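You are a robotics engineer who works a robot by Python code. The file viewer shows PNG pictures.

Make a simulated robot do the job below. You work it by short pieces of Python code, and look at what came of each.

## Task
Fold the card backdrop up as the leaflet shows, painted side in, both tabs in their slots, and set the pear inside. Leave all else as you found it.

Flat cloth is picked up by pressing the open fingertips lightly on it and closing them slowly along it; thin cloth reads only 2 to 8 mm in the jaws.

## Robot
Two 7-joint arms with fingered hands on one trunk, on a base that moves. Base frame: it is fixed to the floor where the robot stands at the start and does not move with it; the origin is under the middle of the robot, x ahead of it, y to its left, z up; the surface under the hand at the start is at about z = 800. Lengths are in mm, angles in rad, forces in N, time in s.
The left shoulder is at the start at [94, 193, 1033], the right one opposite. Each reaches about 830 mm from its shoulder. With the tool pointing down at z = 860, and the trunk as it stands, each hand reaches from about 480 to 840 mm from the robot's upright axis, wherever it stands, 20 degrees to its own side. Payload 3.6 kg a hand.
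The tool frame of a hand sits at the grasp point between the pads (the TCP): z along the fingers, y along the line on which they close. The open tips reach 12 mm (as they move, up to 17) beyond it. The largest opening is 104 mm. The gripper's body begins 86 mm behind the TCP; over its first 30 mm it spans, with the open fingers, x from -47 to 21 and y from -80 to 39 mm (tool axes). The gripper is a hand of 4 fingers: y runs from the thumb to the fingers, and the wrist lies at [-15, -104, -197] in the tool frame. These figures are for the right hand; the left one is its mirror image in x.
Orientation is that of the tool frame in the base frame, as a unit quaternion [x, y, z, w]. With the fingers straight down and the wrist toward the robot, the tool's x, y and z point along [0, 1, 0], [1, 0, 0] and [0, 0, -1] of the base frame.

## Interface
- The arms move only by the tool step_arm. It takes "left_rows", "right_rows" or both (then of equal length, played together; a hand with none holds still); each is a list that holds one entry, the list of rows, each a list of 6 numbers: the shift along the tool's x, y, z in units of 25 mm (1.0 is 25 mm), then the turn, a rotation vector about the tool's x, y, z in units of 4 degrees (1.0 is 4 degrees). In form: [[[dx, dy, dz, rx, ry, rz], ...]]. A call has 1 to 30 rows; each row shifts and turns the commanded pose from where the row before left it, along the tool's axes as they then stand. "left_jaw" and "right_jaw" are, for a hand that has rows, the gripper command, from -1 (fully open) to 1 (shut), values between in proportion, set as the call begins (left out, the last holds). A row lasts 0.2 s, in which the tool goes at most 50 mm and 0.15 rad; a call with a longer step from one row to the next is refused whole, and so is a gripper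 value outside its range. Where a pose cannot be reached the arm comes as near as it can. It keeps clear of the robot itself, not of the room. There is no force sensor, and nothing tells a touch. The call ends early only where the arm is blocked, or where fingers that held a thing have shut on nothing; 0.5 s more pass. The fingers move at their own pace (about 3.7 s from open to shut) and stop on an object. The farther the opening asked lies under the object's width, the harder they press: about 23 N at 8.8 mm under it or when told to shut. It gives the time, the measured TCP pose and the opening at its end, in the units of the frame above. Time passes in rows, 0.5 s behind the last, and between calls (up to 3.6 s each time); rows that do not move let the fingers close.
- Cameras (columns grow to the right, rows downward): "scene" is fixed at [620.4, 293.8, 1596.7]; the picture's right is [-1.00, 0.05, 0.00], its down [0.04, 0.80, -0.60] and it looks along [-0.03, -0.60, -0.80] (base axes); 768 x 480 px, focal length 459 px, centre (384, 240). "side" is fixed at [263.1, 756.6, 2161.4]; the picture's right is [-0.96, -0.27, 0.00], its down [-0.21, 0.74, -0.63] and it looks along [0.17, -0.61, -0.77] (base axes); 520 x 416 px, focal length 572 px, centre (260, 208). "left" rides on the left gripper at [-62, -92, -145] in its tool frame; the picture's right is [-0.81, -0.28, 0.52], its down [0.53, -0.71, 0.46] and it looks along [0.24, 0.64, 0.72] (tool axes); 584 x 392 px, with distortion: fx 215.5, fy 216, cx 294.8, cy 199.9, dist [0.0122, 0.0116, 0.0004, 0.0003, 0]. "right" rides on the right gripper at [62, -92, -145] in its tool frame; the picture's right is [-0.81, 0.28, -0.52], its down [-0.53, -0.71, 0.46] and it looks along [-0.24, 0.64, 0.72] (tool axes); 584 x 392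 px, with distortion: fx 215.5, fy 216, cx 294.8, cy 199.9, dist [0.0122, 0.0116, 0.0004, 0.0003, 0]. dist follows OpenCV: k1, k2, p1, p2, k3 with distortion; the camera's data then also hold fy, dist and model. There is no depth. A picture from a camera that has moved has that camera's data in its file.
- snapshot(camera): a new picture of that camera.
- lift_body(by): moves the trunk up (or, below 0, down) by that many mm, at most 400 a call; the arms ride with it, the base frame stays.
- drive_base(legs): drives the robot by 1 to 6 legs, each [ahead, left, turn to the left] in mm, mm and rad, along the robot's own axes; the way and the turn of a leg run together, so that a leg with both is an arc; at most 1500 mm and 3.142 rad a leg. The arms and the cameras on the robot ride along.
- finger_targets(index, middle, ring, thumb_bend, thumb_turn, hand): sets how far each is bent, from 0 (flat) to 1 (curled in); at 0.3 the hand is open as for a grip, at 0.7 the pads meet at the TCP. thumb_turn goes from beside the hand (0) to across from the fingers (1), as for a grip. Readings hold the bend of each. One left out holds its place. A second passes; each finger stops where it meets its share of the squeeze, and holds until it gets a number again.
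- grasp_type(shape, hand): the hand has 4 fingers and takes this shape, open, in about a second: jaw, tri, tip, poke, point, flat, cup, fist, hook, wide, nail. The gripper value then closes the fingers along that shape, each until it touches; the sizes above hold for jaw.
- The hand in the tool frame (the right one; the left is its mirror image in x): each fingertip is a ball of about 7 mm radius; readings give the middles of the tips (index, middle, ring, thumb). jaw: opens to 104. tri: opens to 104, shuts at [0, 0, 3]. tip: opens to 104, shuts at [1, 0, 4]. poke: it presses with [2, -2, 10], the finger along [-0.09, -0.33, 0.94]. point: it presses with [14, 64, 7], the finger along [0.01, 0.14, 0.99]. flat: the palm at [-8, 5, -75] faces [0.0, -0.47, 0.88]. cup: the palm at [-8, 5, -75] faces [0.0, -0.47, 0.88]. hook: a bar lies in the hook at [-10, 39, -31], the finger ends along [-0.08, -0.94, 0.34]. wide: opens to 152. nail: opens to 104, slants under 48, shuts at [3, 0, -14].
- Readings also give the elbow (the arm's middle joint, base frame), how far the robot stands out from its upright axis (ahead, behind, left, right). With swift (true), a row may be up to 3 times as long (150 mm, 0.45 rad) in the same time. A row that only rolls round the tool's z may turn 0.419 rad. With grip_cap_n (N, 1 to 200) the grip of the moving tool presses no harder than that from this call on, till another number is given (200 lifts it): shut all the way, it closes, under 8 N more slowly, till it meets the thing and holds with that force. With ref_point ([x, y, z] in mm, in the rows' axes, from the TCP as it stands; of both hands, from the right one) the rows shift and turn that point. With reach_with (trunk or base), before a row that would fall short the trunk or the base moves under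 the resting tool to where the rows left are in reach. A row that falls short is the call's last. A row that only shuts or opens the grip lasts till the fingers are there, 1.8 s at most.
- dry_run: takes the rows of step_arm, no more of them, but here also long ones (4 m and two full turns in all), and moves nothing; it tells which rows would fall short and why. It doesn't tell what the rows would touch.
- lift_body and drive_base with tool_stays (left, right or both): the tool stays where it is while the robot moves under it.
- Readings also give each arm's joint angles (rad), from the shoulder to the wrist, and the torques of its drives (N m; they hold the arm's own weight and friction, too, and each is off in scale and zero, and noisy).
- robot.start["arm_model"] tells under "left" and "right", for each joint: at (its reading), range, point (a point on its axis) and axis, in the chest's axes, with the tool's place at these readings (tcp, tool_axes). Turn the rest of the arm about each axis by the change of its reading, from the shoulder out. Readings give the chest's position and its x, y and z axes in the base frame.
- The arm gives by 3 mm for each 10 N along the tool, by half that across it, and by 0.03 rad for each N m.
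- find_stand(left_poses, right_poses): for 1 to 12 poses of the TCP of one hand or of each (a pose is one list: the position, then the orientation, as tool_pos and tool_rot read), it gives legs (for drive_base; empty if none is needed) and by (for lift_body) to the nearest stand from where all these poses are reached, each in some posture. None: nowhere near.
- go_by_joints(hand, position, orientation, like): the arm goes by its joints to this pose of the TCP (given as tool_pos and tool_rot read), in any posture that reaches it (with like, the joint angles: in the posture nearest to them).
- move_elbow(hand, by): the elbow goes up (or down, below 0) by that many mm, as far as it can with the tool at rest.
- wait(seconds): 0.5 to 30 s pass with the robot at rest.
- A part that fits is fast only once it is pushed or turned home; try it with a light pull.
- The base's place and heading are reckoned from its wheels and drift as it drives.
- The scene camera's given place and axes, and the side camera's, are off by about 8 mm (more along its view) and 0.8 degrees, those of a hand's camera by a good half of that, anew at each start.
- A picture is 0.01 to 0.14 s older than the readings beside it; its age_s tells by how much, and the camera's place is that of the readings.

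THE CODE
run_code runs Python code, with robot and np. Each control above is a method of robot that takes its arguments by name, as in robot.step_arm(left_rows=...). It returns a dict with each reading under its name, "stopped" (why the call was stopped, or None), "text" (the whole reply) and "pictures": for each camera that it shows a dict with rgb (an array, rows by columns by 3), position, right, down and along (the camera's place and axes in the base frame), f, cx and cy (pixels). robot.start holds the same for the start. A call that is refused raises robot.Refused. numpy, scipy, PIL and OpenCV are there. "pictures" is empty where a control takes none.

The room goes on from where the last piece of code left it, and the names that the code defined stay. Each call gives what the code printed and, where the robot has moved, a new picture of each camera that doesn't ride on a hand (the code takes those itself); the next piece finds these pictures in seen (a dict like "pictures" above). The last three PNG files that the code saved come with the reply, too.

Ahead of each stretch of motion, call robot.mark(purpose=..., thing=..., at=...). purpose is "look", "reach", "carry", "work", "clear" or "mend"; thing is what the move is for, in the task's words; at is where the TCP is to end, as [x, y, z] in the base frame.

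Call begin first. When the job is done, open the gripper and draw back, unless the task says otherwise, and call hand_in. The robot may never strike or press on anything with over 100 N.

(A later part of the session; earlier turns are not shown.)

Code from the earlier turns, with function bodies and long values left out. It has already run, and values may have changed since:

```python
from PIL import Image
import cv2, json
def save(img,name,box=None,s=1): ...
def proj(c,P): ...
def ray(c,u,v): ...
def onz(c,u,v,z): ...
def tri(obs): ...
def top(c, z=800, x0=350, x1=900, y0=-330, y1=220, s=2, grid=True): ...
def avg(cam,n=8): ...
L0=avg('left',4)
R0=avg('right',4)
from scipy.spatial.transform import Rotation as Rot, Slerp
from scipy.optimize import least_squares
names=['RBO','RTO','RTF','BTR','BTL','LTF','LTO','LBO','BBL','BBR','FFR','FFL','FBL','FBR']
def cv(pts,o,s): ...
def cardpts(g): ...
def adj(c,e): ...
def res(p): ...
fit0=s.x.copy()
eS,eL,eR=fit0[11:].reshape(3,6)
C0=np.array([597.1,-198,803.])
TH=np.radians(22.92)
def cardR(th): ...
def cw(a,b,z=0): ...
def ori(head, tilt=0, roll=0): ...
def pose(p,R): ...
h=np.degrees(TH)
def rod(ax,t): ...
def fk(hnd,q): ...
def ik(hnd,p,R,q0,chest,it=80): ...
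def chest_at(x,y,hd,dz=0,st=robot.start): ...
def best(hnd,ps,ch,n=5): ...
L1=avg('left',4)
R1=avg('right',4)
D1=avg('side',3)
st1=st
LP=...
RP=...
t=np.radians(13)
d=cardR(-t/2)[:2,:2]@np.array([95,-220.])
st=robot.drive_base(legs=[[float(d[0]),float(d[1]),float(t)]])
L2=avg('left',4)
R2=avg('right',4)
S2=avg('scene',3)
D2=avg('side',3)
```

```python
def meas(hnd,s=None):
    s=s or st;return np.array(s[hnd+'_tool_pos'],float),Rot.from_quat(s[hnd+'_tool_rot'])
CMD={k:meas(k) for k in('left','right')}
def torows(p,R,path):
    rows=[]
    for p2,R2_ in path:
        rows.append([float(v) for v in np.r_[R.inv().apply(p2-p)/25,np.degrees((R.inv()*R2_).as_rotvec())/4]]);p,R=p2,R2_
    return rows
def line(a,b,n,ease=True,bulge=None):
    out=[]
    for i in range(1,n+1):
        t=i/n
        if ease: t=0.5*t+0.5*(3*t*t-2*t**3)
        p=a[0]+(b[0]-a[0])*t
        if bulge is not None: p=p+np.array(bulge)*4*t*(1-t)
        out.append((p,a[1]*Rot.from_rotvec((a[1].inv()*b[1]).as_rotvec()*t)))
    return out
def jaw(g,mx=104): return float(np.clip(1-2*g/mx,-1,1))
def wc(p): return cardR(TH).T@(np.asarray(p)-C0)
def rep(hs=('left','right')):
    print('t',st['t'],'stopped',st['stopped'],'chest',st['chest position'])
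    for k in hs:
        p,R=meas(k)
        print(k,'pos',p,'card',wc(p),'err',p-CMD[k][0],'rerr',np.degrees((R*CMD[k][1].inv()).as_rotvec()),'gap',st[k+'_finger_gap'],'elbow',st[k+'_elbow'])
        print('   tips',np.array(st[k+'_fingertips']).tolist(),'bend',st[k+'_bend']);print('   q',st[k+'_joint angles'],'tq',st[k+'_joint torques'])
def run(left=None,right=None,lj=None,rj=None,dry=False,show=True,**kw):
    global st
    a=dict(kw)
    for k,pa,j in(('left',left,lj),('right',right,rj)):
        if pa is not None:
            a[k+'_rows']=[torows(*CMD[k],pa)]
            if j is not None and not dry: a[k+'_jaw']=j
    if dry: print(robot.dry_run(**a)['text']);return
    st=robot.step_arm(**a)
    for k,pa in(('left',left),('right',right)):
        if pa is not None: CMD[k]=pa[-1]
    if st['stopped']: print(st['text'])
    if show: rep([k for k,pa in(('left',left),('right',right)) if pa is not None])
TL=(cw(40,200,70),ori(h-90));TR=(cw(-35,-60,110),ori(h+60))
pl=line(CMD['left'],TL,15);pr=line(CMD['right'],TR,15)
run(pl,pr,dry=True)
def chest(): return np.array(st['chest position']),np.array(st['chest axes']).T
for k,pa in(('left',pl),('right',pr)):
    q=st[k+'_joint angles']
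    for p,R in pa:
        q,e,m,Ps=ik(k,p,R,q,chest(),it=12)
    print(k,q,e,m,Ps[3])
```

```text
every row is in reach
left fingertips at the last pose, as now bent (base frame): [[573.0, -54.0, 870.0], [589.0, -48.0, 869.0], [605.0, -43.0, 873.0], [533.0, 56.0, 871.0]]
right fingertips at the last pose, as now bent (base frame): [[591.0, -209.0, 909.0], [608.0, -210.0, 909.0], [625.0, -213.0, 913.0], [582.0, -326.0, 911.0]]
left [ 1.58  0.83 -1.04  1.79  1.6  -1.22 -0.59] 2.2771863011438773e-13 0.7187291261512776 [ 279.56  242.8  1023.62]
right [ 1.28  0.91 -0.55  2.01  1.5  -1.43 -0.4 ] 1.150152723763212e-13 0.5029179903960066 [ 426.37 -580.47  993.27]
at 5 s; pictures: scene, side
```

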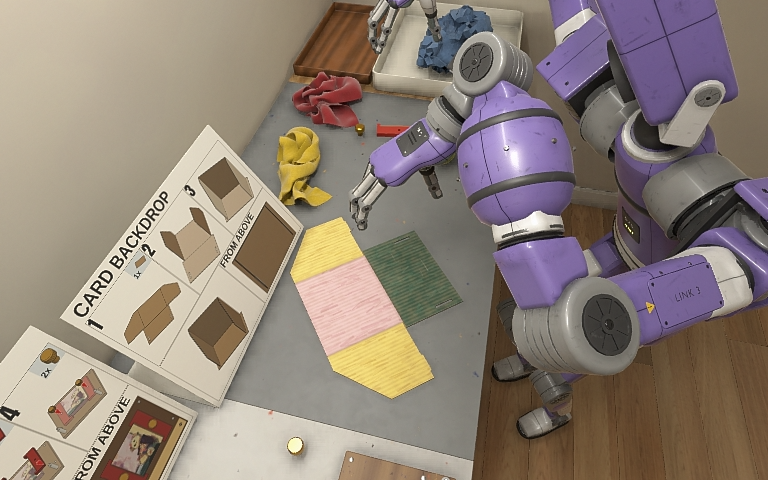

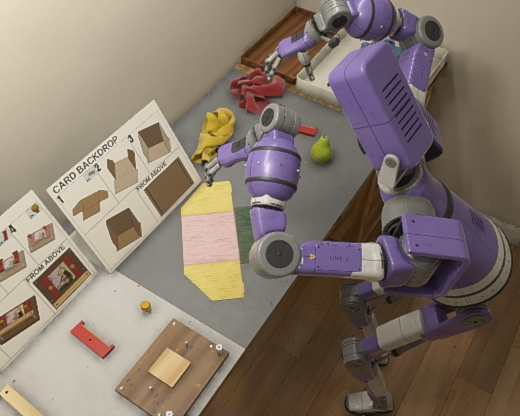

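```python
TL=(cw(40,195,70),ori(h-90));TR=(cw(-35,-70,140),ori(h+70))
robot.mark(purpose='reach',thing='card backdrop, left wing',at=TL[0].round().tolist())
st=robot.grasp_type(shape='nail',hand='left');st=robot.grasp_type(shape='nail',hand='right');rep()
run(line(CMD['left'],TL,14),line(CMD['right'],TR,14),lj=jaw(40),rj=jaw(40))
L3=avg('left',4);R3=avg('right',4);S3=avg('scene',3);D3=avg('side',3);st3=st
save(L3['rgb'],'l.png',s=2);save(R3['rgb'],'r.png',s=2)
```

```text
t 6.5 stopped None chest [157.8, -203.3, 1137.0]
left pos [ 578.  -134.8 1122.9] card [  7.02  65.65 319.9 ] err [0.1 0.1 0. ] rerr [0. 0. 0.] gap 103.8 elbow [412.9, 101.6, 1183.4]
   tips [[0.3, 57.2, 2.2], [8.7, -3.9, -46.7], [25.5, -6.6, -55.0], [0.1, -60.0, 2.3]] bend [0.3, 0.93, 0.95, 0.3, 0.97]
   q [2.248, 0.223, -1.073, 1.812, 1.129, -2.011, 1.36] tq [12.46, 0.9, 6.37, -2.24, -0.55, 0.22, 0.09]
right pos [ 532.8 -504.5 1158.6] card [-178.59 -257.26  355.6 ] err [0.1 0.1 0.2] rerr [-0.    0.   -0.16] gap 102.9 elbow [209.2, -682.2, 1232.7]
   tips [[0.6, 57.5, 3.2], [-9.6, -2.6, -46.2], [-24.8, -7.0, -52.7], [-1.0, -58.8, 1.7]] bend [0.31, 0.92, 0.93, 0.3, 0.97]
   q [1.379, 2.025, -0.234, 2.091, 1.955, -1.339, 0.379] tq [2.08, 7.53, 5.1, -2.57, -0.09, 0.56, -0.13]
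t 9.6 stopped None chest [157.9, -203.1, 1136.8]
left pos [557.8  -4.  873.1] card [ 39.36 193.99  70.1 ] err [-0.2  -1.18  0.1 ] rerr [-0.22 -0.05  0.15] gap 40.4 elbow [286.3, 246.9, 1036.0]
   tips [[-2.3, 26.5, -13.3], [8.7, -3.9, -46.7], [25.5, -6.6, -55.0], [-0.7, -27.4, -15.0]] bend [0.65, 0.93, 0.95, 0.43, 1.0]
   q [1.651, 0.836, -1.133, 1.794, 1.637, -1.159, -0.585] tq [12.6, 2.89, 6.71, 0.7, 0.18, 0.55, 0.14]
right pos [ 593.8 -276.1  941.5] card [-33.46 -70.65 138.5 ] err [ 1.68  0.   -1.5 ] rerr [-0.23  0.11 -0.06] gap 40.9 elbow [442.8, -568.0, 1006.9]
   tips [[1.5, 27.1, -14.0], [-9.0, -3.2, -47.0], [-24.5, -6.6, -54.7], [1.0, -27.3, -14.5]] bend [0.65, 0.93, 0.95, 0.43, 1.0]
   q [1.377, 0.867, -0.529, 1.906, 1.625, -1.573, -0.574] tq [11.05, 5.1, 5.55, 3.09, 0.43, 0.56, -0.09]
at 10 s; pictures: scene, side, l.png, r.png
```

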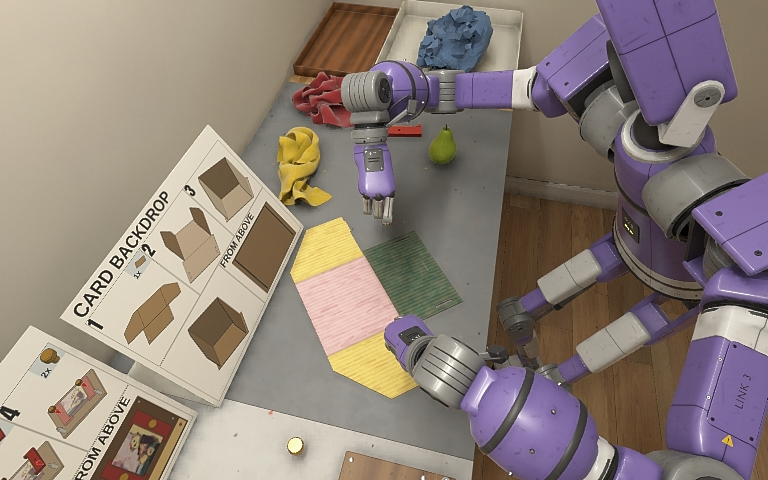

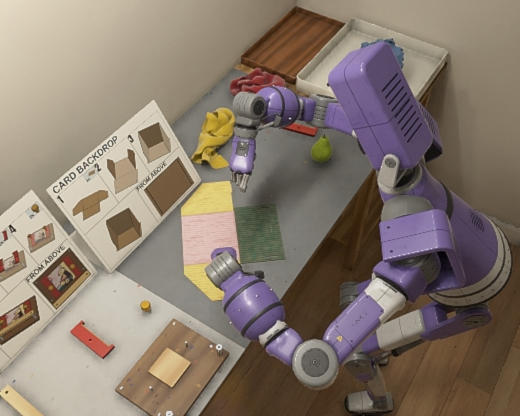

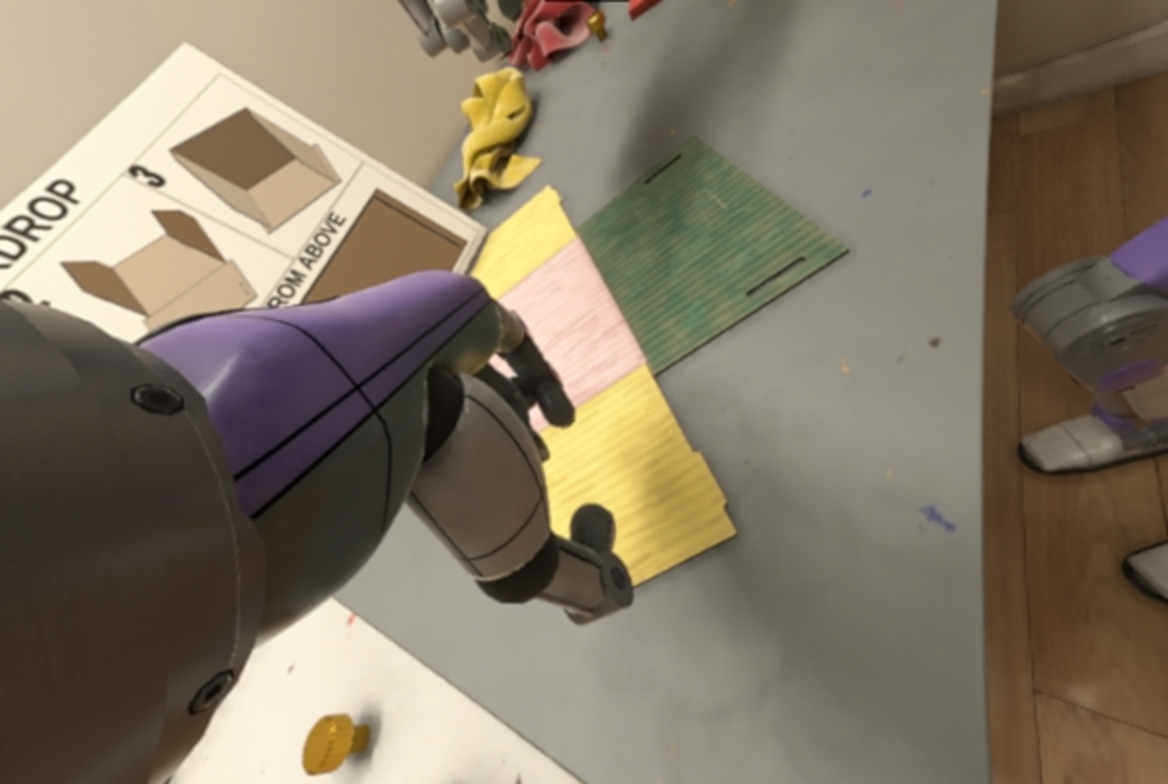

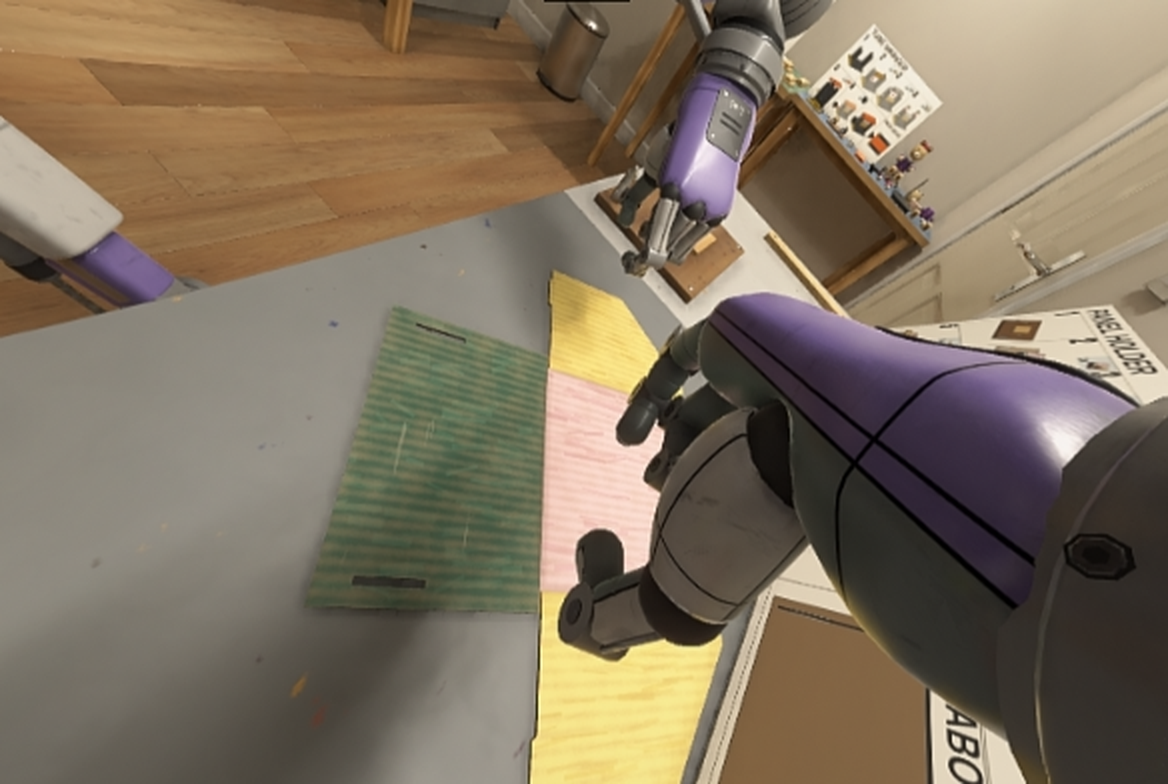

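```python
def toolcam(c,hnd,s):
    p,R=meas(hnd,s);c=dict(c);Ri=R.inv()
    c['position']=Ri.apply(c['position']-p)
    for k in('right','down','along'):c[k]=Ri.apply(c[k])
    return c
def plane_view(c,o,u,v,ur,vr,s=6,step=10):
    us=np.arange(ur[0],ur[1],1/s);vs=np.arange(vr[0],vr[1],1/s)
    V,U=np.meshgrid(vs,us,indexing='ij')
    P=np.array(o,float)+U[...,None]*np.array(u,float)+V[...,None]*np.array(v,float)
    uv=proj(c,P).astype(np.float32);im=cv2.remap(c['rgb'],uv[...,0],uv[...,1],cv2.INTER_CUBIC).copy()
    if step:
        for a in range(int(np.ceil(ur[0]/step))*step,int(ur[1]),step):
            cv2.putText(im,str(a),(int((a-ur[0])*s),12),0,0.4,(0,0,255),1)
            for b in range(int(np.ceil(vr[0]/step))*step,int(vr[1]),step):
                cv2.drawMarker(im,(int((a-ur[0])*s),int((b-vr[0])*s)),(0,0,255),cv2.MARKER_CROSS,4,1)
        for b in range(int(np.ceil(vr[0]/step))*step,int(vr[1]),step):
            cv2.putText(im,str(b),(0,int((b-vr[0])*s)),0,0.4,(0,0,255),1)
    return im
def gam(im,g=0.6): return (255*(im/255.)**g).astype(np.uint8)
ct=toolcam(R3,'right',st3)
save(gam(plane_view(ct,[1,0,0],[0,1,0],[0,0,1],(-90,70),(-90,30),7)),'a.png')
save(gam(plane_view(ct,[10,0,0],[0,1,0],[0,0,1],(-90,70),(-90,30),7)),'b.png')
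save(gam(R3['rgb']),'c.png',(265,150,385,340),7)
```

```text
at 10 s; pictures: a.png, b.png, c.png
```

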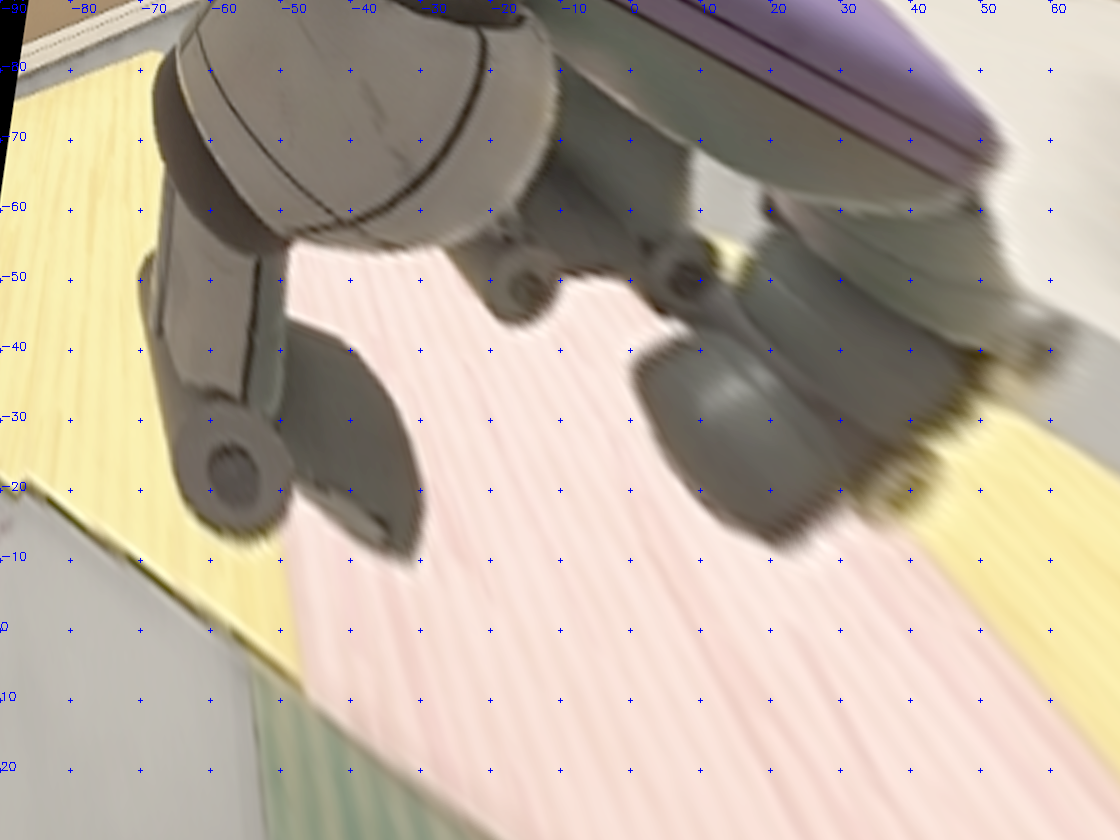

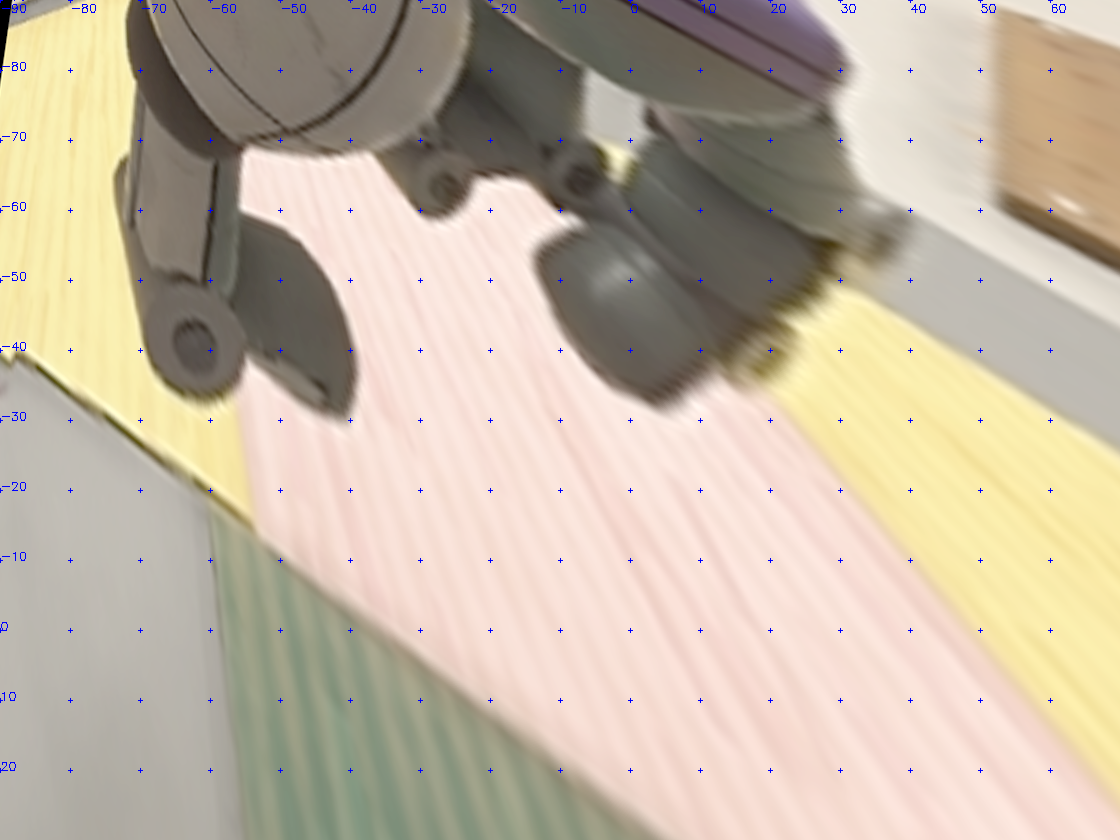

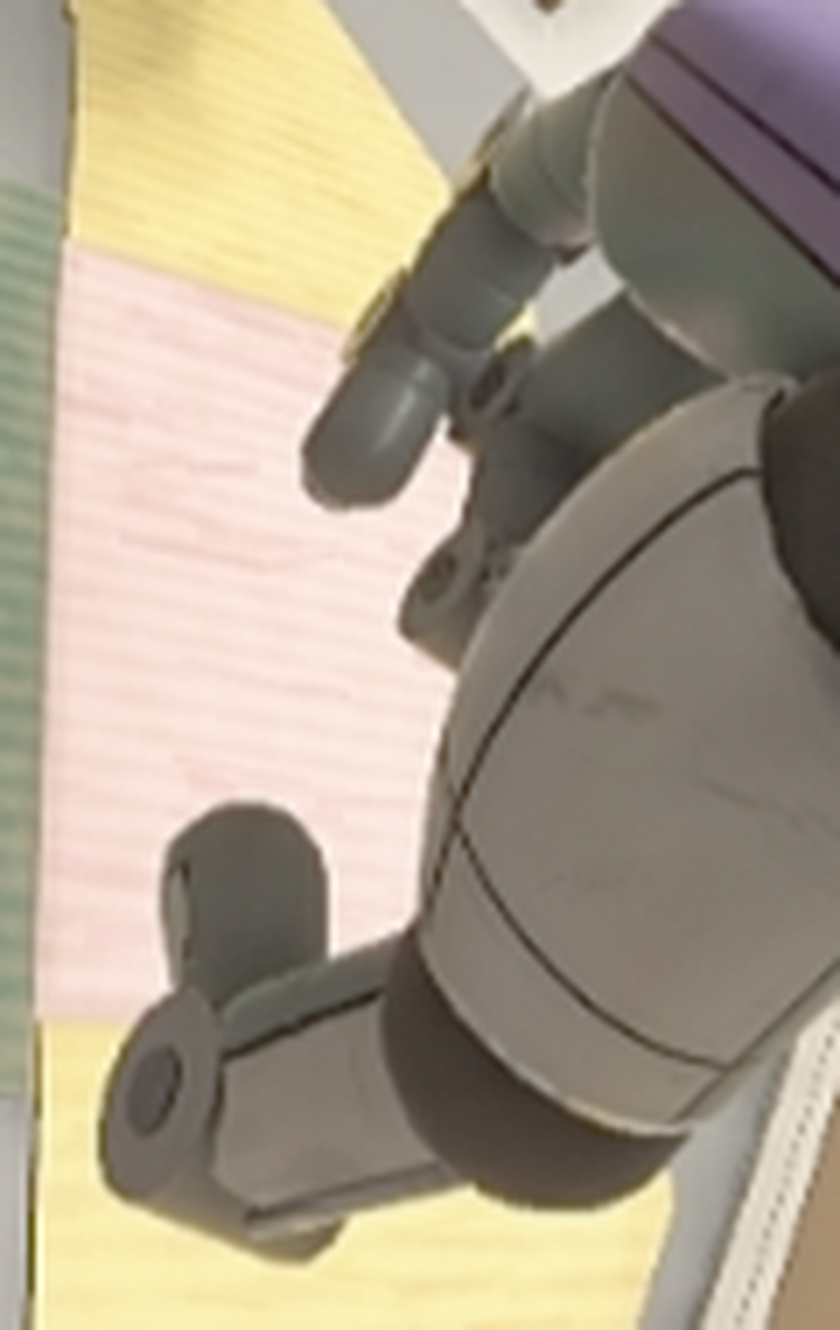

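```python
from scipy.ndimage import map_coordinates
G=fit0[4:11].copy()
ix={n:i for i,n in enumerate(names)}
# edges: from,to, inside colour, outside colour
EDG=[('RBO','RTO','y','t'),('RTO','RTF','y','t'),('BTR','BTL','p','t'),('LTF','LTO','y','t'),('LTO','LBO','y','t'),('BBL','BTL','y','p'),('BBR','BTR','y','p'),('BBL','BBR','p','g'),('FFR','FFL','g','t'),('FFL','FBL','g','t'),('FFR','FBR','g','t')]
def cls(c):
    r,g,b=c;m=(r+g+b)/3+1e-6
    if (g-b)/m>0.3 and r>=g*0.98 and m>90: return 'y'
    if r>g*1.04 and (g-b)/m<0.16 and m>135: return 'p'
    if g>r*1.02 and g>b*1.12 and 45<m<140: return 'g'
    if abs(r-g)/m<0.08 and abs(g-b)/m<0.12 and 85<m<185: return 't'
def samp(img,uv): return np.stack([map_coordinates(img[...,k].astype(float),[uv[:,1],uv[:,0]],order=1,mode='nearest') for k in range(3)],1)
def P3(cp,g):
    x,y,z,th=cp[:4];ab=cardpts(g);R=cardR(np.radians(th))
    if len(cp)>4: R=R@Rot.from_euler('xy',cp[4:6],degrees=True).as_matrix()
    return np.c_[ab,np.zeros(len(ab))]@R.T+[x,y,z]
def edges(c,P,w=6):
    out=[];Hh,Ww=c['rgb'].shape[:2];ts=np.arange(-w,w+.01,.25)
    for ei,(a,b,c1,c2) in enumerate(EDG):
        for t in np.linspace(.12,.88,10):
            p=P[ix[a]]*(1-t)+P[ix[b]]*t
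            if (p-c['position'])@c['along']<30: continue
            u=proj(c,p)
            if not(8<u[0]<Ww-8 and 8<u[1]<Hh-8): continue
            d=proj(c,p+(P[ix[b]]-P[ix[a]])*.01)-u;n=np.array([-d[1],d[0]])/np.linalg.norm(d)
            ok=True
            for ww in (w,3):
                ts=np.arange(-ww,ww+.01,.25)
                pr=samp(c['rgb'],u+ts[:,None]*n);A=pr[:4].mean(0);B=pr[-4:].mean(0)
                if (cls(A),cls(B))==(c2,c1): pr=pr[::-1];n=-n;A,B=B,A
                if (cls(A),cls(B))!=(c1,c2): ok=False;break
                v=A-B
                if c2=='t' and c1!='g': v=v-B*(v@B)/(B@B)*0.8
                sg=(pr-B)@v/((A-B)@v);k=np.argmax(sg<0.5)
                if k==0: ok=False;break
                u=u+n*(ts[k-1]+.25*(sg[k-1]-.5)/(sg[k-1]-sg[k]))
            if ok: out.append((ei,u))
    return out
def undist(c,U):
    U=np.array(U,float)
    if 'dist' in c:
        K=np.array([[c['f'],0,c['cx']],[0,c['fy'],c['cy']],[0,0,1]]);xy=cv2.undistortPoints(U[:,None],K,np.array(c['dist']))[:,0]
    else: xy=(U-[c['cx'],c['cy']])/c['f']
    return np.c_[xy,np.ones(len(xy))]
def eres(c,P,ei,xyz):
    A=np.array([P[ix[e[0]]] for e in EDG]);B=np.array([P[ix[e[1]]] for e in EDG])
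    cen=(P[ix['FFR']]+P[ix['FBL']])/2
    for k in(8,9,10):
        m=(A[k]+B[k])/2
        if (m-cen)@(c['position']-m)>0: A[k,2]-=3;B[k,2]-=3
    M=np.stack([c['right'],c['down'],c['along']],1)
    N=np.cross(A-c['position'],B-c['position'])@M;N/=np.linalg.norm(N[:,:2],axis=1)[:,None]
    return (N[ei]*xyz).sum(1)*c['f']
VIEWS=[(S2,0,0),(L0,1,0),(R0,2,0),(L1,1,0),(R1,2,0),(L2,1,1),(R2,2,1),(L3,1,1),(R3,2,1),(D2,3,0)]
def unpack(p): return [p[0:4],p[4:8]],p[8:15],p[15:39].reshape(4,6),p[39:].reshape(-1,6)
def BA(p,ws=(7,5,4)):
    for w in ws:
        cp,g,E,V=unpack(p);OB=[]
        for i,(c,ci,pi) in enumerate(VIEWS):
            o=edges(adj(adj(c,E[ci]),V[i]),P3(cp[pi],g),w+(3 if ci==3 and w>5 else 0))
            OB.append((np.array([e for e,u in o],int),undist(c,[u for e,u in o]) if o else np.zeros((0,3))))
        def f(p):
            cp,g,E,V=unpack(p);r=[]
            for i,(c,ci,pi) in enumerate(VIEWS):
                x=eres(adj(adj(c,E[ci]),V[i]),P3(cp[pi],g),*OB[i])/0.5
                r+=[np.sign(x)*np.sqrt(2*np.log1p(x*x/2)),V[i,:3]/0.7,V[i,3:]/0.12]
            r+=[E[0]/[6,6,12,.5,.5,.5],E[3]/[6,6,12,.5,.5,.5],E[1]/[3,3,4,.3,.3,.3],E[2]/[3,3,4,.3,.3,.3],(cp[1]-cp[0])/[8,8,.5,1]]
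            return np.concatenate(r)
        s=least_squares(f,p);p=s.x;print([len(o[0]) for o in OB],s.cost)
    sd=np.sqrt(np.diag(np.linalg.inv(s.jac.T@s.jac)));print(*unpack(p),sd[:15],sep='\n');return p
pB=BA(np.r_[fit0[:4],fit0[:4],G,eS,eL,eR,np.zeros(6),np.zeros(6*len(VIEWS))])
```

```text
[96, 75, 56, 85, 56, 63, 50, 41, 30, 67] 68.43018277544816
[102, 83, 60, 85, 57, 65, 49, 44, 44, 71] 64.88405667263812
[107, 86, 64, 86, 59, 72, 56, 47, 49, 74] 76.49109051653751
[array([ 598.59, -194.12,  801.03,   23.34]), array([ 600.38, -194.05,  801.11,   23.56])]
[ 88.16 160.67 125.96  88.89  31.94 103.16 130.88]
[[ -0.52  -4.73 -24.5    0.18   0.13   0.43]
 [  0.83  -0.76   0.87  -0.45  -0.14  -0.13]
 [ -4.03  -5.01   4.69  -0.03  -0.05  -0.11]
 [  1.52  -1.53  -0.03  -0.19   0.15  -0.24]]
[[-0.01 -0.06 -0.08  0.01  0.01  0.02]
 [ 0.06 -0.15  0.03 -0.01 -0.04 -0.03]
 [-0.07 -0.05 -0.37  0.02 -0.04 -0.03]
 [ 0.32  0.19  0.21 -0.05  0.01  0.07]
 [ 0.08 -0.27  0.    0.05  0.03  0.06]
 [ 0.16 -0.04  0.17 -0.    0.05  0.04]
 [ 0.27  0.24  0.08 -0.06  0.07 -0.03]
 [-0.5  -0.03 -0.38 -0.01 -0.04 -0.09]
 [-0.49 -0.19  0.43 -0.01 -0.07 -0.02]
 [ 0.02 -0.02 -0.   -0.01  0.01 -0.01]]
[0.93 0.95 2.59 0.16 0.83 0.76 2.57 0.17 0.25 0.54 0.37 0.56 0.62 0.28 0.4 ]
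at 10 s; pictures: none, as the robot has not moved
```

```python
cp,G,E,V=unpack(pB);C0=cp[1][:3].copy();TH=np.radians(cp[1][3]);h=cp[1][3]
EC={'scene':E[0],'left':E[1],'right':E[2],'side':E[3]}
def tipview(c,hnd,s,box,sc=5):
    ct=toolcam(adj(c,EC[hnd]),hnd,s);im=np.array(Image.fromarray(gam(c['rgb'])).crop(box).resize(((box[2]-box[0])*sc,(box[3]-box[1])*sc),Image.LANCZOS))
    for t in s[hnd+'_fingertips']:
        t=np.array(t);d=t-ct['position'];d/=np.linalg.norm(d);u=np.cross(d,[1,0,0]);u/=np.linalg.norm(u);v=np.cross(d,u)
        an=np.linspace(0,6.29,30);uv=(proj(ct,t+7*(np.cos(an)[:,None]*u+np.sin(an)[:,None]*v))+.5-box[:2])*sc
        cv2.polylines(im,[uv.astype(np.int32)],True,(255,0,0),1)
    print(ct['position']);return im
save(np.hstack([tipview(R0,'right',st1,(245,160,365,360)),tipview(R3,'right',st3,(245,160,365,360))]),'a.png')
save(np.hstack([tipview(L0,'left',st1,(230,150,350,350)),tipview(L3,'left',st3,(230,150,350,350))]),'b.png')
def nullmove(hnd,q,dz):
    q=np.array(q,float);cp_,cR=chest();P0_,M0,Ps,As=fk(hnd,q);z0=(cR@Ps[3])[2]
    for i in range(400):
        P,M,Ps,As=fk(hnd,q);J=np.r_[np.cross(As,P-Ps).T/300,As.T];n=np.linalg.svd(J)[2][-1]
        z=(cR@Ps[3])[2]
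        if (z-z0-dz)*np.sign(dz)>0:break
        if ((cR@fk(hnd,q+n*.01)[2][3])[2]-z)*dz<0:n=-n
        q+=n*.02+np.linalg.pinv(J)@np.r_[(P0_-P)/300,Rot.from_matrix(M0@M.T).as_rotvec()]
    return q
def follow(hnd,path,q=None,every=3):
    q=np.array(st[hnd+'_joint angles'] if q is None else q,float)
    for i,(p,R) in enumerate(path):
        q,e,m,Ps=ik(hnd,p,R,q,chest(),it=12)
        if (len(path)-1-i)%every==0: print(hnd,i,q,round(e,1),round(m,2),'elbow',Ps[3].round(),'wrist',Ps[5].round())
    return q
for dz in(0,80,130):
    q=nullmove('right',st['right_joint angles'],dz+.1);print(dz,q)
    T=(cw(-35,-55,-8),ori(h+75));q=follow('right',line(CMD['right'],T,6),q);T2=(cw(35,-195,-8),ori(h+90,10))
    follow('right',line(T,T2,6,bulge=[0,0,30]),q)
```

```text
[ 64.51 -86.31 -40.42]
[  66.13  -88.16 -142.6 ]
[-61.97 -91.95 -44.83]
[ -64.01  -91.48 -144.7 ]
0 [ 1.38  0.87 -0.54  1.91  1.63 -1.56 -0.57]
right 2 [ 1.24  0.86 -0.59  1.88  1.55 -1.45 -0.72] 0.0 0.56 elbow [ 426. -568.  976.] wrist [ 617. -370. 1065.]
right 5 [ 1.14  0.8  -0.65  1.78  1.47 -1.35 -0.88] 0.0 0.66 elbow [ 413. -557.  949.] wrist [ 621. -360.  990.]
right 2 [ 1.3   0.78 -0.6   1.41  1.67 -1.55 -1.25] 0.0 0.46 elbow [ 441. -546.  972.] wrist [ 699. -421. 1010.]
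right 5 [ 1.56  0.59 -0.68  0.64  1.65 -1.76 -1.83] 0.0 0.25 elbow [ 492. -484. 1006.] wrist [ 779. -479.  969.]
80 [ 1.78  1.08 -1.11  1.91  1.85 -1.25 -0.63]
right 2 [ 1.64  1.05 -1.17  1.88  1.77 -1.12 -0.75] 0.0 0.64 elbow [ 439. -598. 1056.] wrist [ 617. -370. 1065.]
right 5 [ 1.53  0.98 -1.23  1.78  1.72 -1.02 -0.89] 0.0 0.74 elbow [ 441. -584. 1026.] wrist [ 621. -360.  990.]
right 2 [ 1.59  0.94 -1.14  1.41  1.99 -1.29 -1.32] 0.0 0.72 elbow [ 454. -573. 1034.] wrist [ 699. -421. 1010.]
right 5 [ 1.68  0.67 -1.14  0.64  2.04 -1.63 -1.87] 0.0 0.38 elbow [ 496. -497. 1029.] wrist [ 779. -479.  969.]
130 [ 2.16  1.12 -1.59  1.91  2.   -1.07 -0.7 ]
right 2 [ 2.02  1.08 -1.65  1.88  1.94 -0.94 -0.81] 0.0 0.64 elbow [ 447. -601. 1108.] wrist [ 617. -370. 1065.]
right 5 [ 1.88  1.   -1.7   1.78  1.91 -0.82 -0.95] 0.0 0.74 elbow [ 459. -583. 1078.] wrist [ 621. -360.  990.]
right 2 [ 1.87  0.97 -1.57  1.41  2.21 -1.14 -1.42] 0.0 0.65 elbow [ 464. -576. 1078.] wrist [ 699. -421. 1010.]
right 5 [ 1.8   0.69 -1.52  0.64  2.34 -1.54 -1.93] 0.0 0.46 elbow [ 502. -499. 1049.] wrist [ 779. -479.  969.]
at 10 s; pictures: a.png, b.png
```

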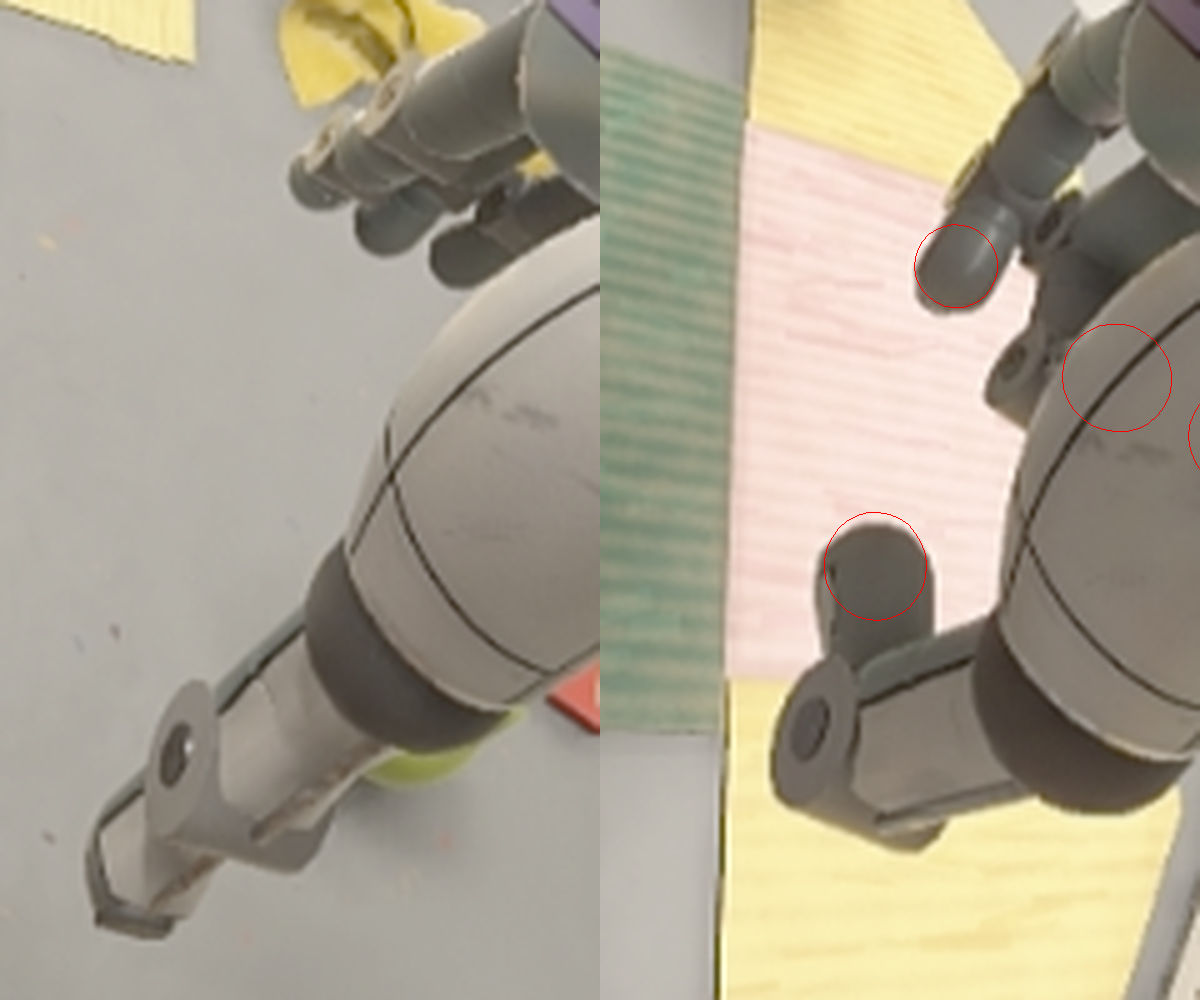

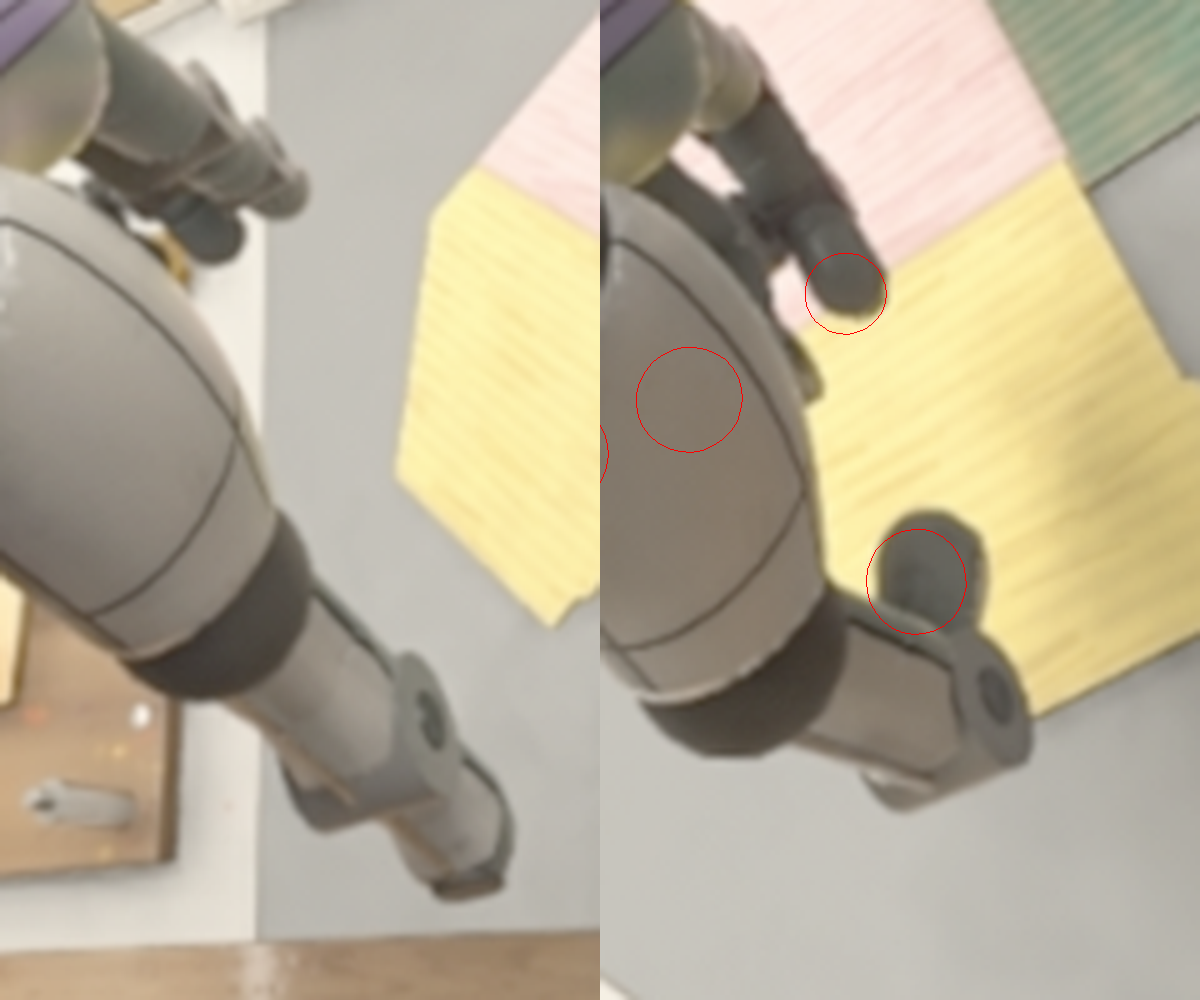

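```python
TIPO=[(toolcam(R3,'right',st3),2,np.array(st3['right_fingertips'])[[0,3]],np.array([[245+357/5-.5,160+272/5-.5],[245+274/5-.5,160+574/5-.5]])),
      (toolcam(L3,'left',st3),1,np.array(st3['left_fingertips'])[[0,3]],np.array([[230+250/5-.5,150+280/5-.5],[230+332/5-.5,150+562/5-.5]]))]
def BA(p,ws=(4,)):
    for w in ws:
        cp,g,E,V=unpack(p);OB=[]
        for i,(c,ci,pi) in enumerate(VIEWS):
            o=edges(adj(adj(c,E[ci]),V[i]),P3(cp[pi],g),w)
            OB.append((np.array([e for e,u in o],int),undist(c,[u for e,u in o]) if o else np.zeros((0,3))))
        def f(p):
            cp,g,E,V=unpack(p);r=[]
            for i,(c,ci,pi) in enumerate(VIEWS):
                x=eres(adj(adj(c,E[ci]),V[i]),P3(cp[pi],g),*OB[i])/0.6
                r+=[np.sign(x)*np.sqrt(2*np.log1p(x*x/2)),V[i,:3]/0.7,V[i,3:]/0.12]
            for c,ci,T,u in TIPO: r.append((proj(adj(c,E[ci]),T)-u).ravel()/1.0)
            r+=[E[0]/[6,6,12,.5,.5,.5],E[3]/[6,6,12,.5,.5,.5],E[1]/[3,3,4,.3,.3,.3],E[2]/[3,3,4,.3,.3,.3],(cp[1]-cp[0])/[8,8,.5,1]]
            return np.concatenate(r)
        s=least_squares(f,p);p=s.x;print([len(o[0]) for o in OB],s.cost)
    sd=np.sqrt(np.diag(np.linalg.inv(s.jac.T@s.jac)));print(*unpack(p)[:3],sd[:15],sep='\n');return p
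pB=BA(pB)
cp,G,E,V=unpack(pB);C0=cp[1][:3].copy();TH=np.radians(cp[1][3]);h=cp[1][3]
EC={'scene':E[0],'left':E[1],'right':E[2],'side':E[3]}
ct=toolcam(adj(R3,EC['right']),'right',st3);c0=toolcam(adj(R1,EC['right']),'right',st1)
save(np.hstack([gam(plane_view(ct,[x,0,0],[0,1,0],[0,0,1],(-70,0),(-60,10),8)) for x in(5,10)]),'a.png')
save(np.hstack([gam(plane_view(c0,[x,0,0],[0,1,0],[0,0,1],(-90,-30),(-50,20),8)) for x in(4,9)]),'b.png')
save(np.hstack([tipview(R1,'right',st1,(245,160,365,360)),tipview(R3,'right',st3,(245,160,365,360))]),'c.png')
```

```text
[108, 86, 63, 86, 59, 72, 56, 47, 49, 74] 65.2060929897802
[array([ 598.24, -192.68,  801.25,   23.37]), array([ 600.28, -192.91,  801.32,   23.58])]
[ 88.24 160.84 126.1   88.92  31.94 103.23 130.99]
[[  0.17  -3.7  -26.34   0.19   0.11   0.39]
 [ -0.39   1.24   0.32  -0.38  -0.15  -0.19]
 [ -3.66  -5.95   4.62  -0.04  -0.16  -0.13]
 [  1.65  -0.51  -2.53  -0.18   0.15  -0.25]]
[0.94 0.77 1.25 0.15 0.8  0.63 1.21 0.17 0.21 0.52 0.31 0.62 0.73 0.23 0.35]
[  65.32  -85.59 -141.57]
[  66.35  -87.43 -143.27]
at 10 s; pictures: a.png, b.png, c.png
```

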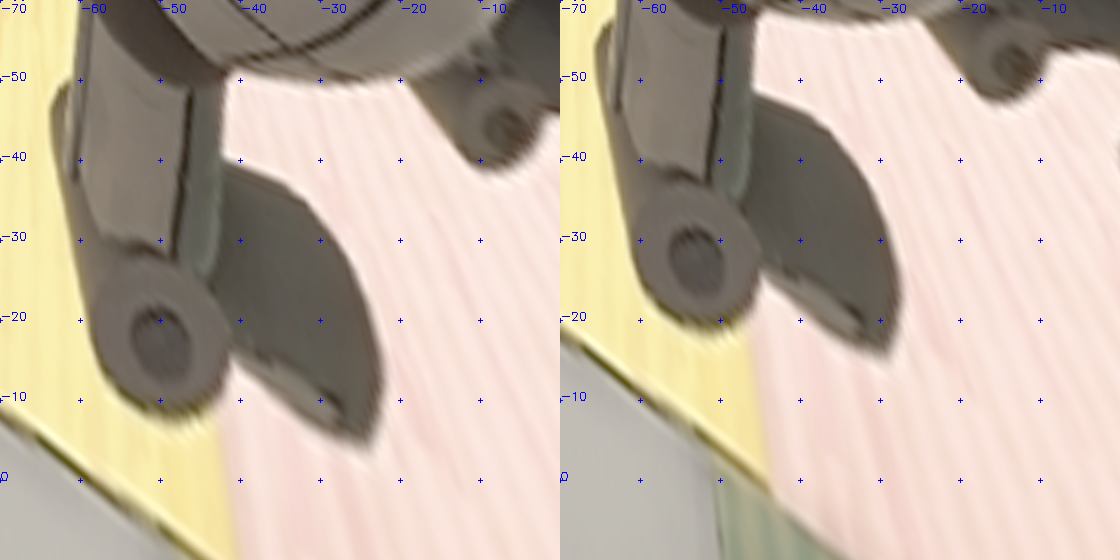

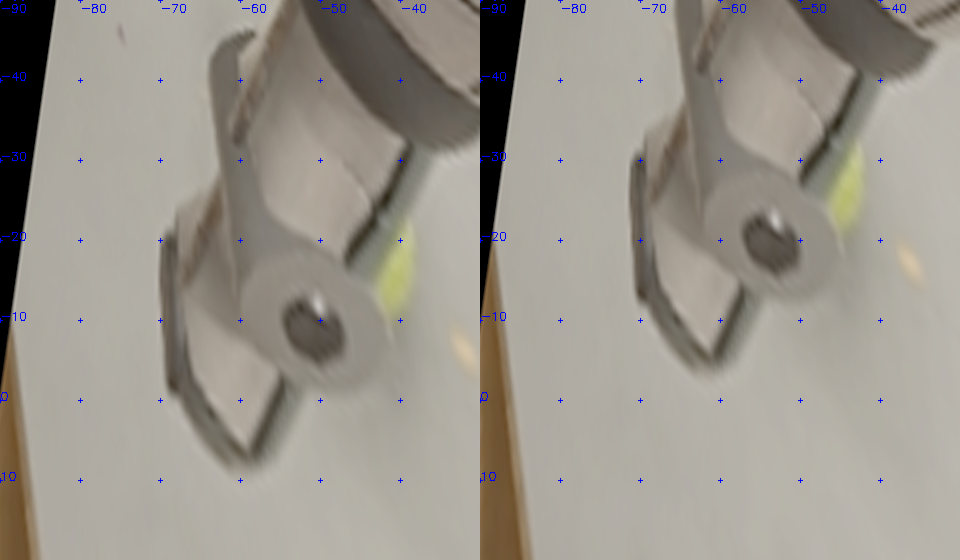

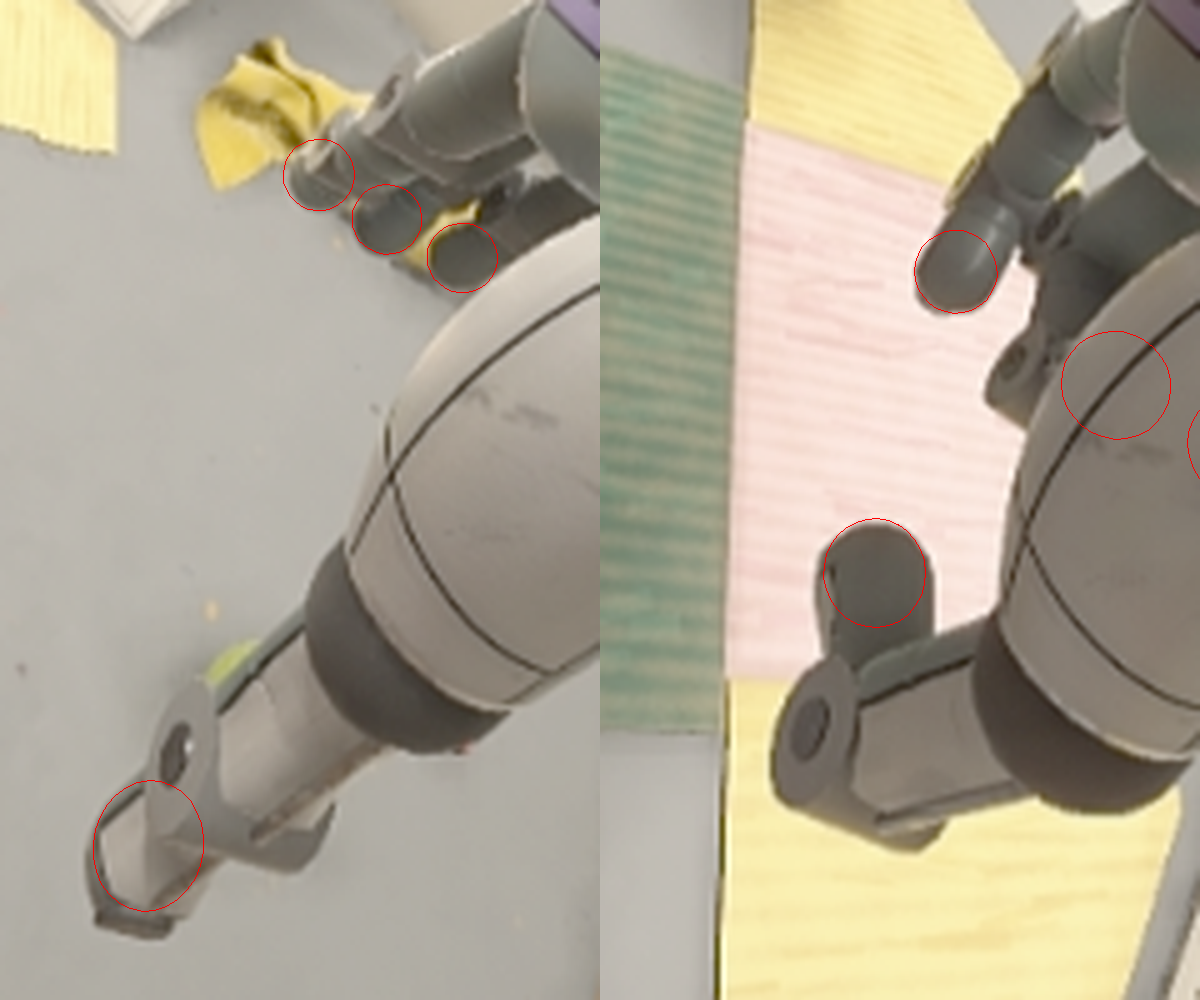

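```python
def at(pt,R,N): return (np.array(pt)-R.apply(N),R)
NL=np.array([-0.7,-23.7,-5.4]);NR=np.array([1,-23.6,-4.9])
TR=(cw(10,-48,20),ori(h+60));TL=at(cw(27,224,6),ori(h-90,15),NL)
robot.mark(purpose='reach',thing='card backdrop, left wing',at=TL[0].round().tolist())
st=robot.move_elbow(hand='right',by=110);rep(['right'])
run(line(CMD['left'],TL,8),line(CMD['right'],TR,8),rj=jaw(68))
def look(n=3,s=2,sv=True):
    global LL,RR
    LL=adj(avg('left',n),EC['left']);RR=adj(avg('right',n),EC['right'])
    if sv: save(LL['rgb'],'l.png',s=s);save(RR['rgb'],'r.png',s=s)
look();st4=st
```

```text
t 11.1 stopped None chest [157.7, -203.2, 1136.7]
right pos [ 593.6 -276.5  941.7] card [-39.55 -73.95 140.38] err [ 1.48 -0.4  -1.3 ] rerr [-0.23 -0.01 -0.4 ] gap 40.9 elbow [438.6, -610.9, 1108.0]
   tips [[1.5, 27.1, -14.0], [-9.0, -3.2, -47.0], [-24.5, -6.6, -54.7], [1.0, -27.3, -14.5]] bend [0.65, 0.93, 0.95, 0.43, 1.0]
   q [1.957, 1.114, -1.335, 1.908, 1.915, -1.157, -0.656] tq [10.85, 1.9, 6.76, 1.08, 0.57, 0.39, -0.16]
t 13.2 stopped None chest [157.8, -203.3, 1137.2]
left pos [545.5  -0.5 808.5] card [ 26.75 198.25   7.18] err [-0.29 -1.71  0.27] rerr [-0.06  0.1   0.28] gap 40.4 elbow [231.5, 251.6, 995.1]
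   tips [[-2.3, 26.5, -13.3], [8.7, -3.9, -46.7], [25.5, -6.6, -55.0], [-0.7, -27.4, -15.0]] bend [0.65, 0.93, 0.95, 0.43, 1.0]
   q [1.347, 0.922, -1.033, 1.744, 1.824, -0.892, -0.949] tq [10.86, 5.55, 6.66, 2.49, 0.41, 0.57, 0.06]
right pos [ 630.2 -233.2  820.7] card [ 11.31 -48.9   19.38] err [ 1.56 -0.3  -0.62] rerr [-0.01 -0.11  0.12] gap 67.0 elbow [460.3, -568.8, 1059.2]
   tips [[0.7, 40.6, 1.2], [-9.0, -3.2, -47.0], [-24.5, -6.6, -54.7], [-0.9, -42.5, 0.1]] bend [0.45, 0.93, 0.95, 0.41, 1.0]
   q [1.763, 0.944, -1.447, 1.742, 1.67, -0.873, -0.562] tq [12.32, 2.83, 6.52, 2.47, 0.33, 0.57, -0.11]
at 13 s; pictures: scene, side, l.png, r.png
```

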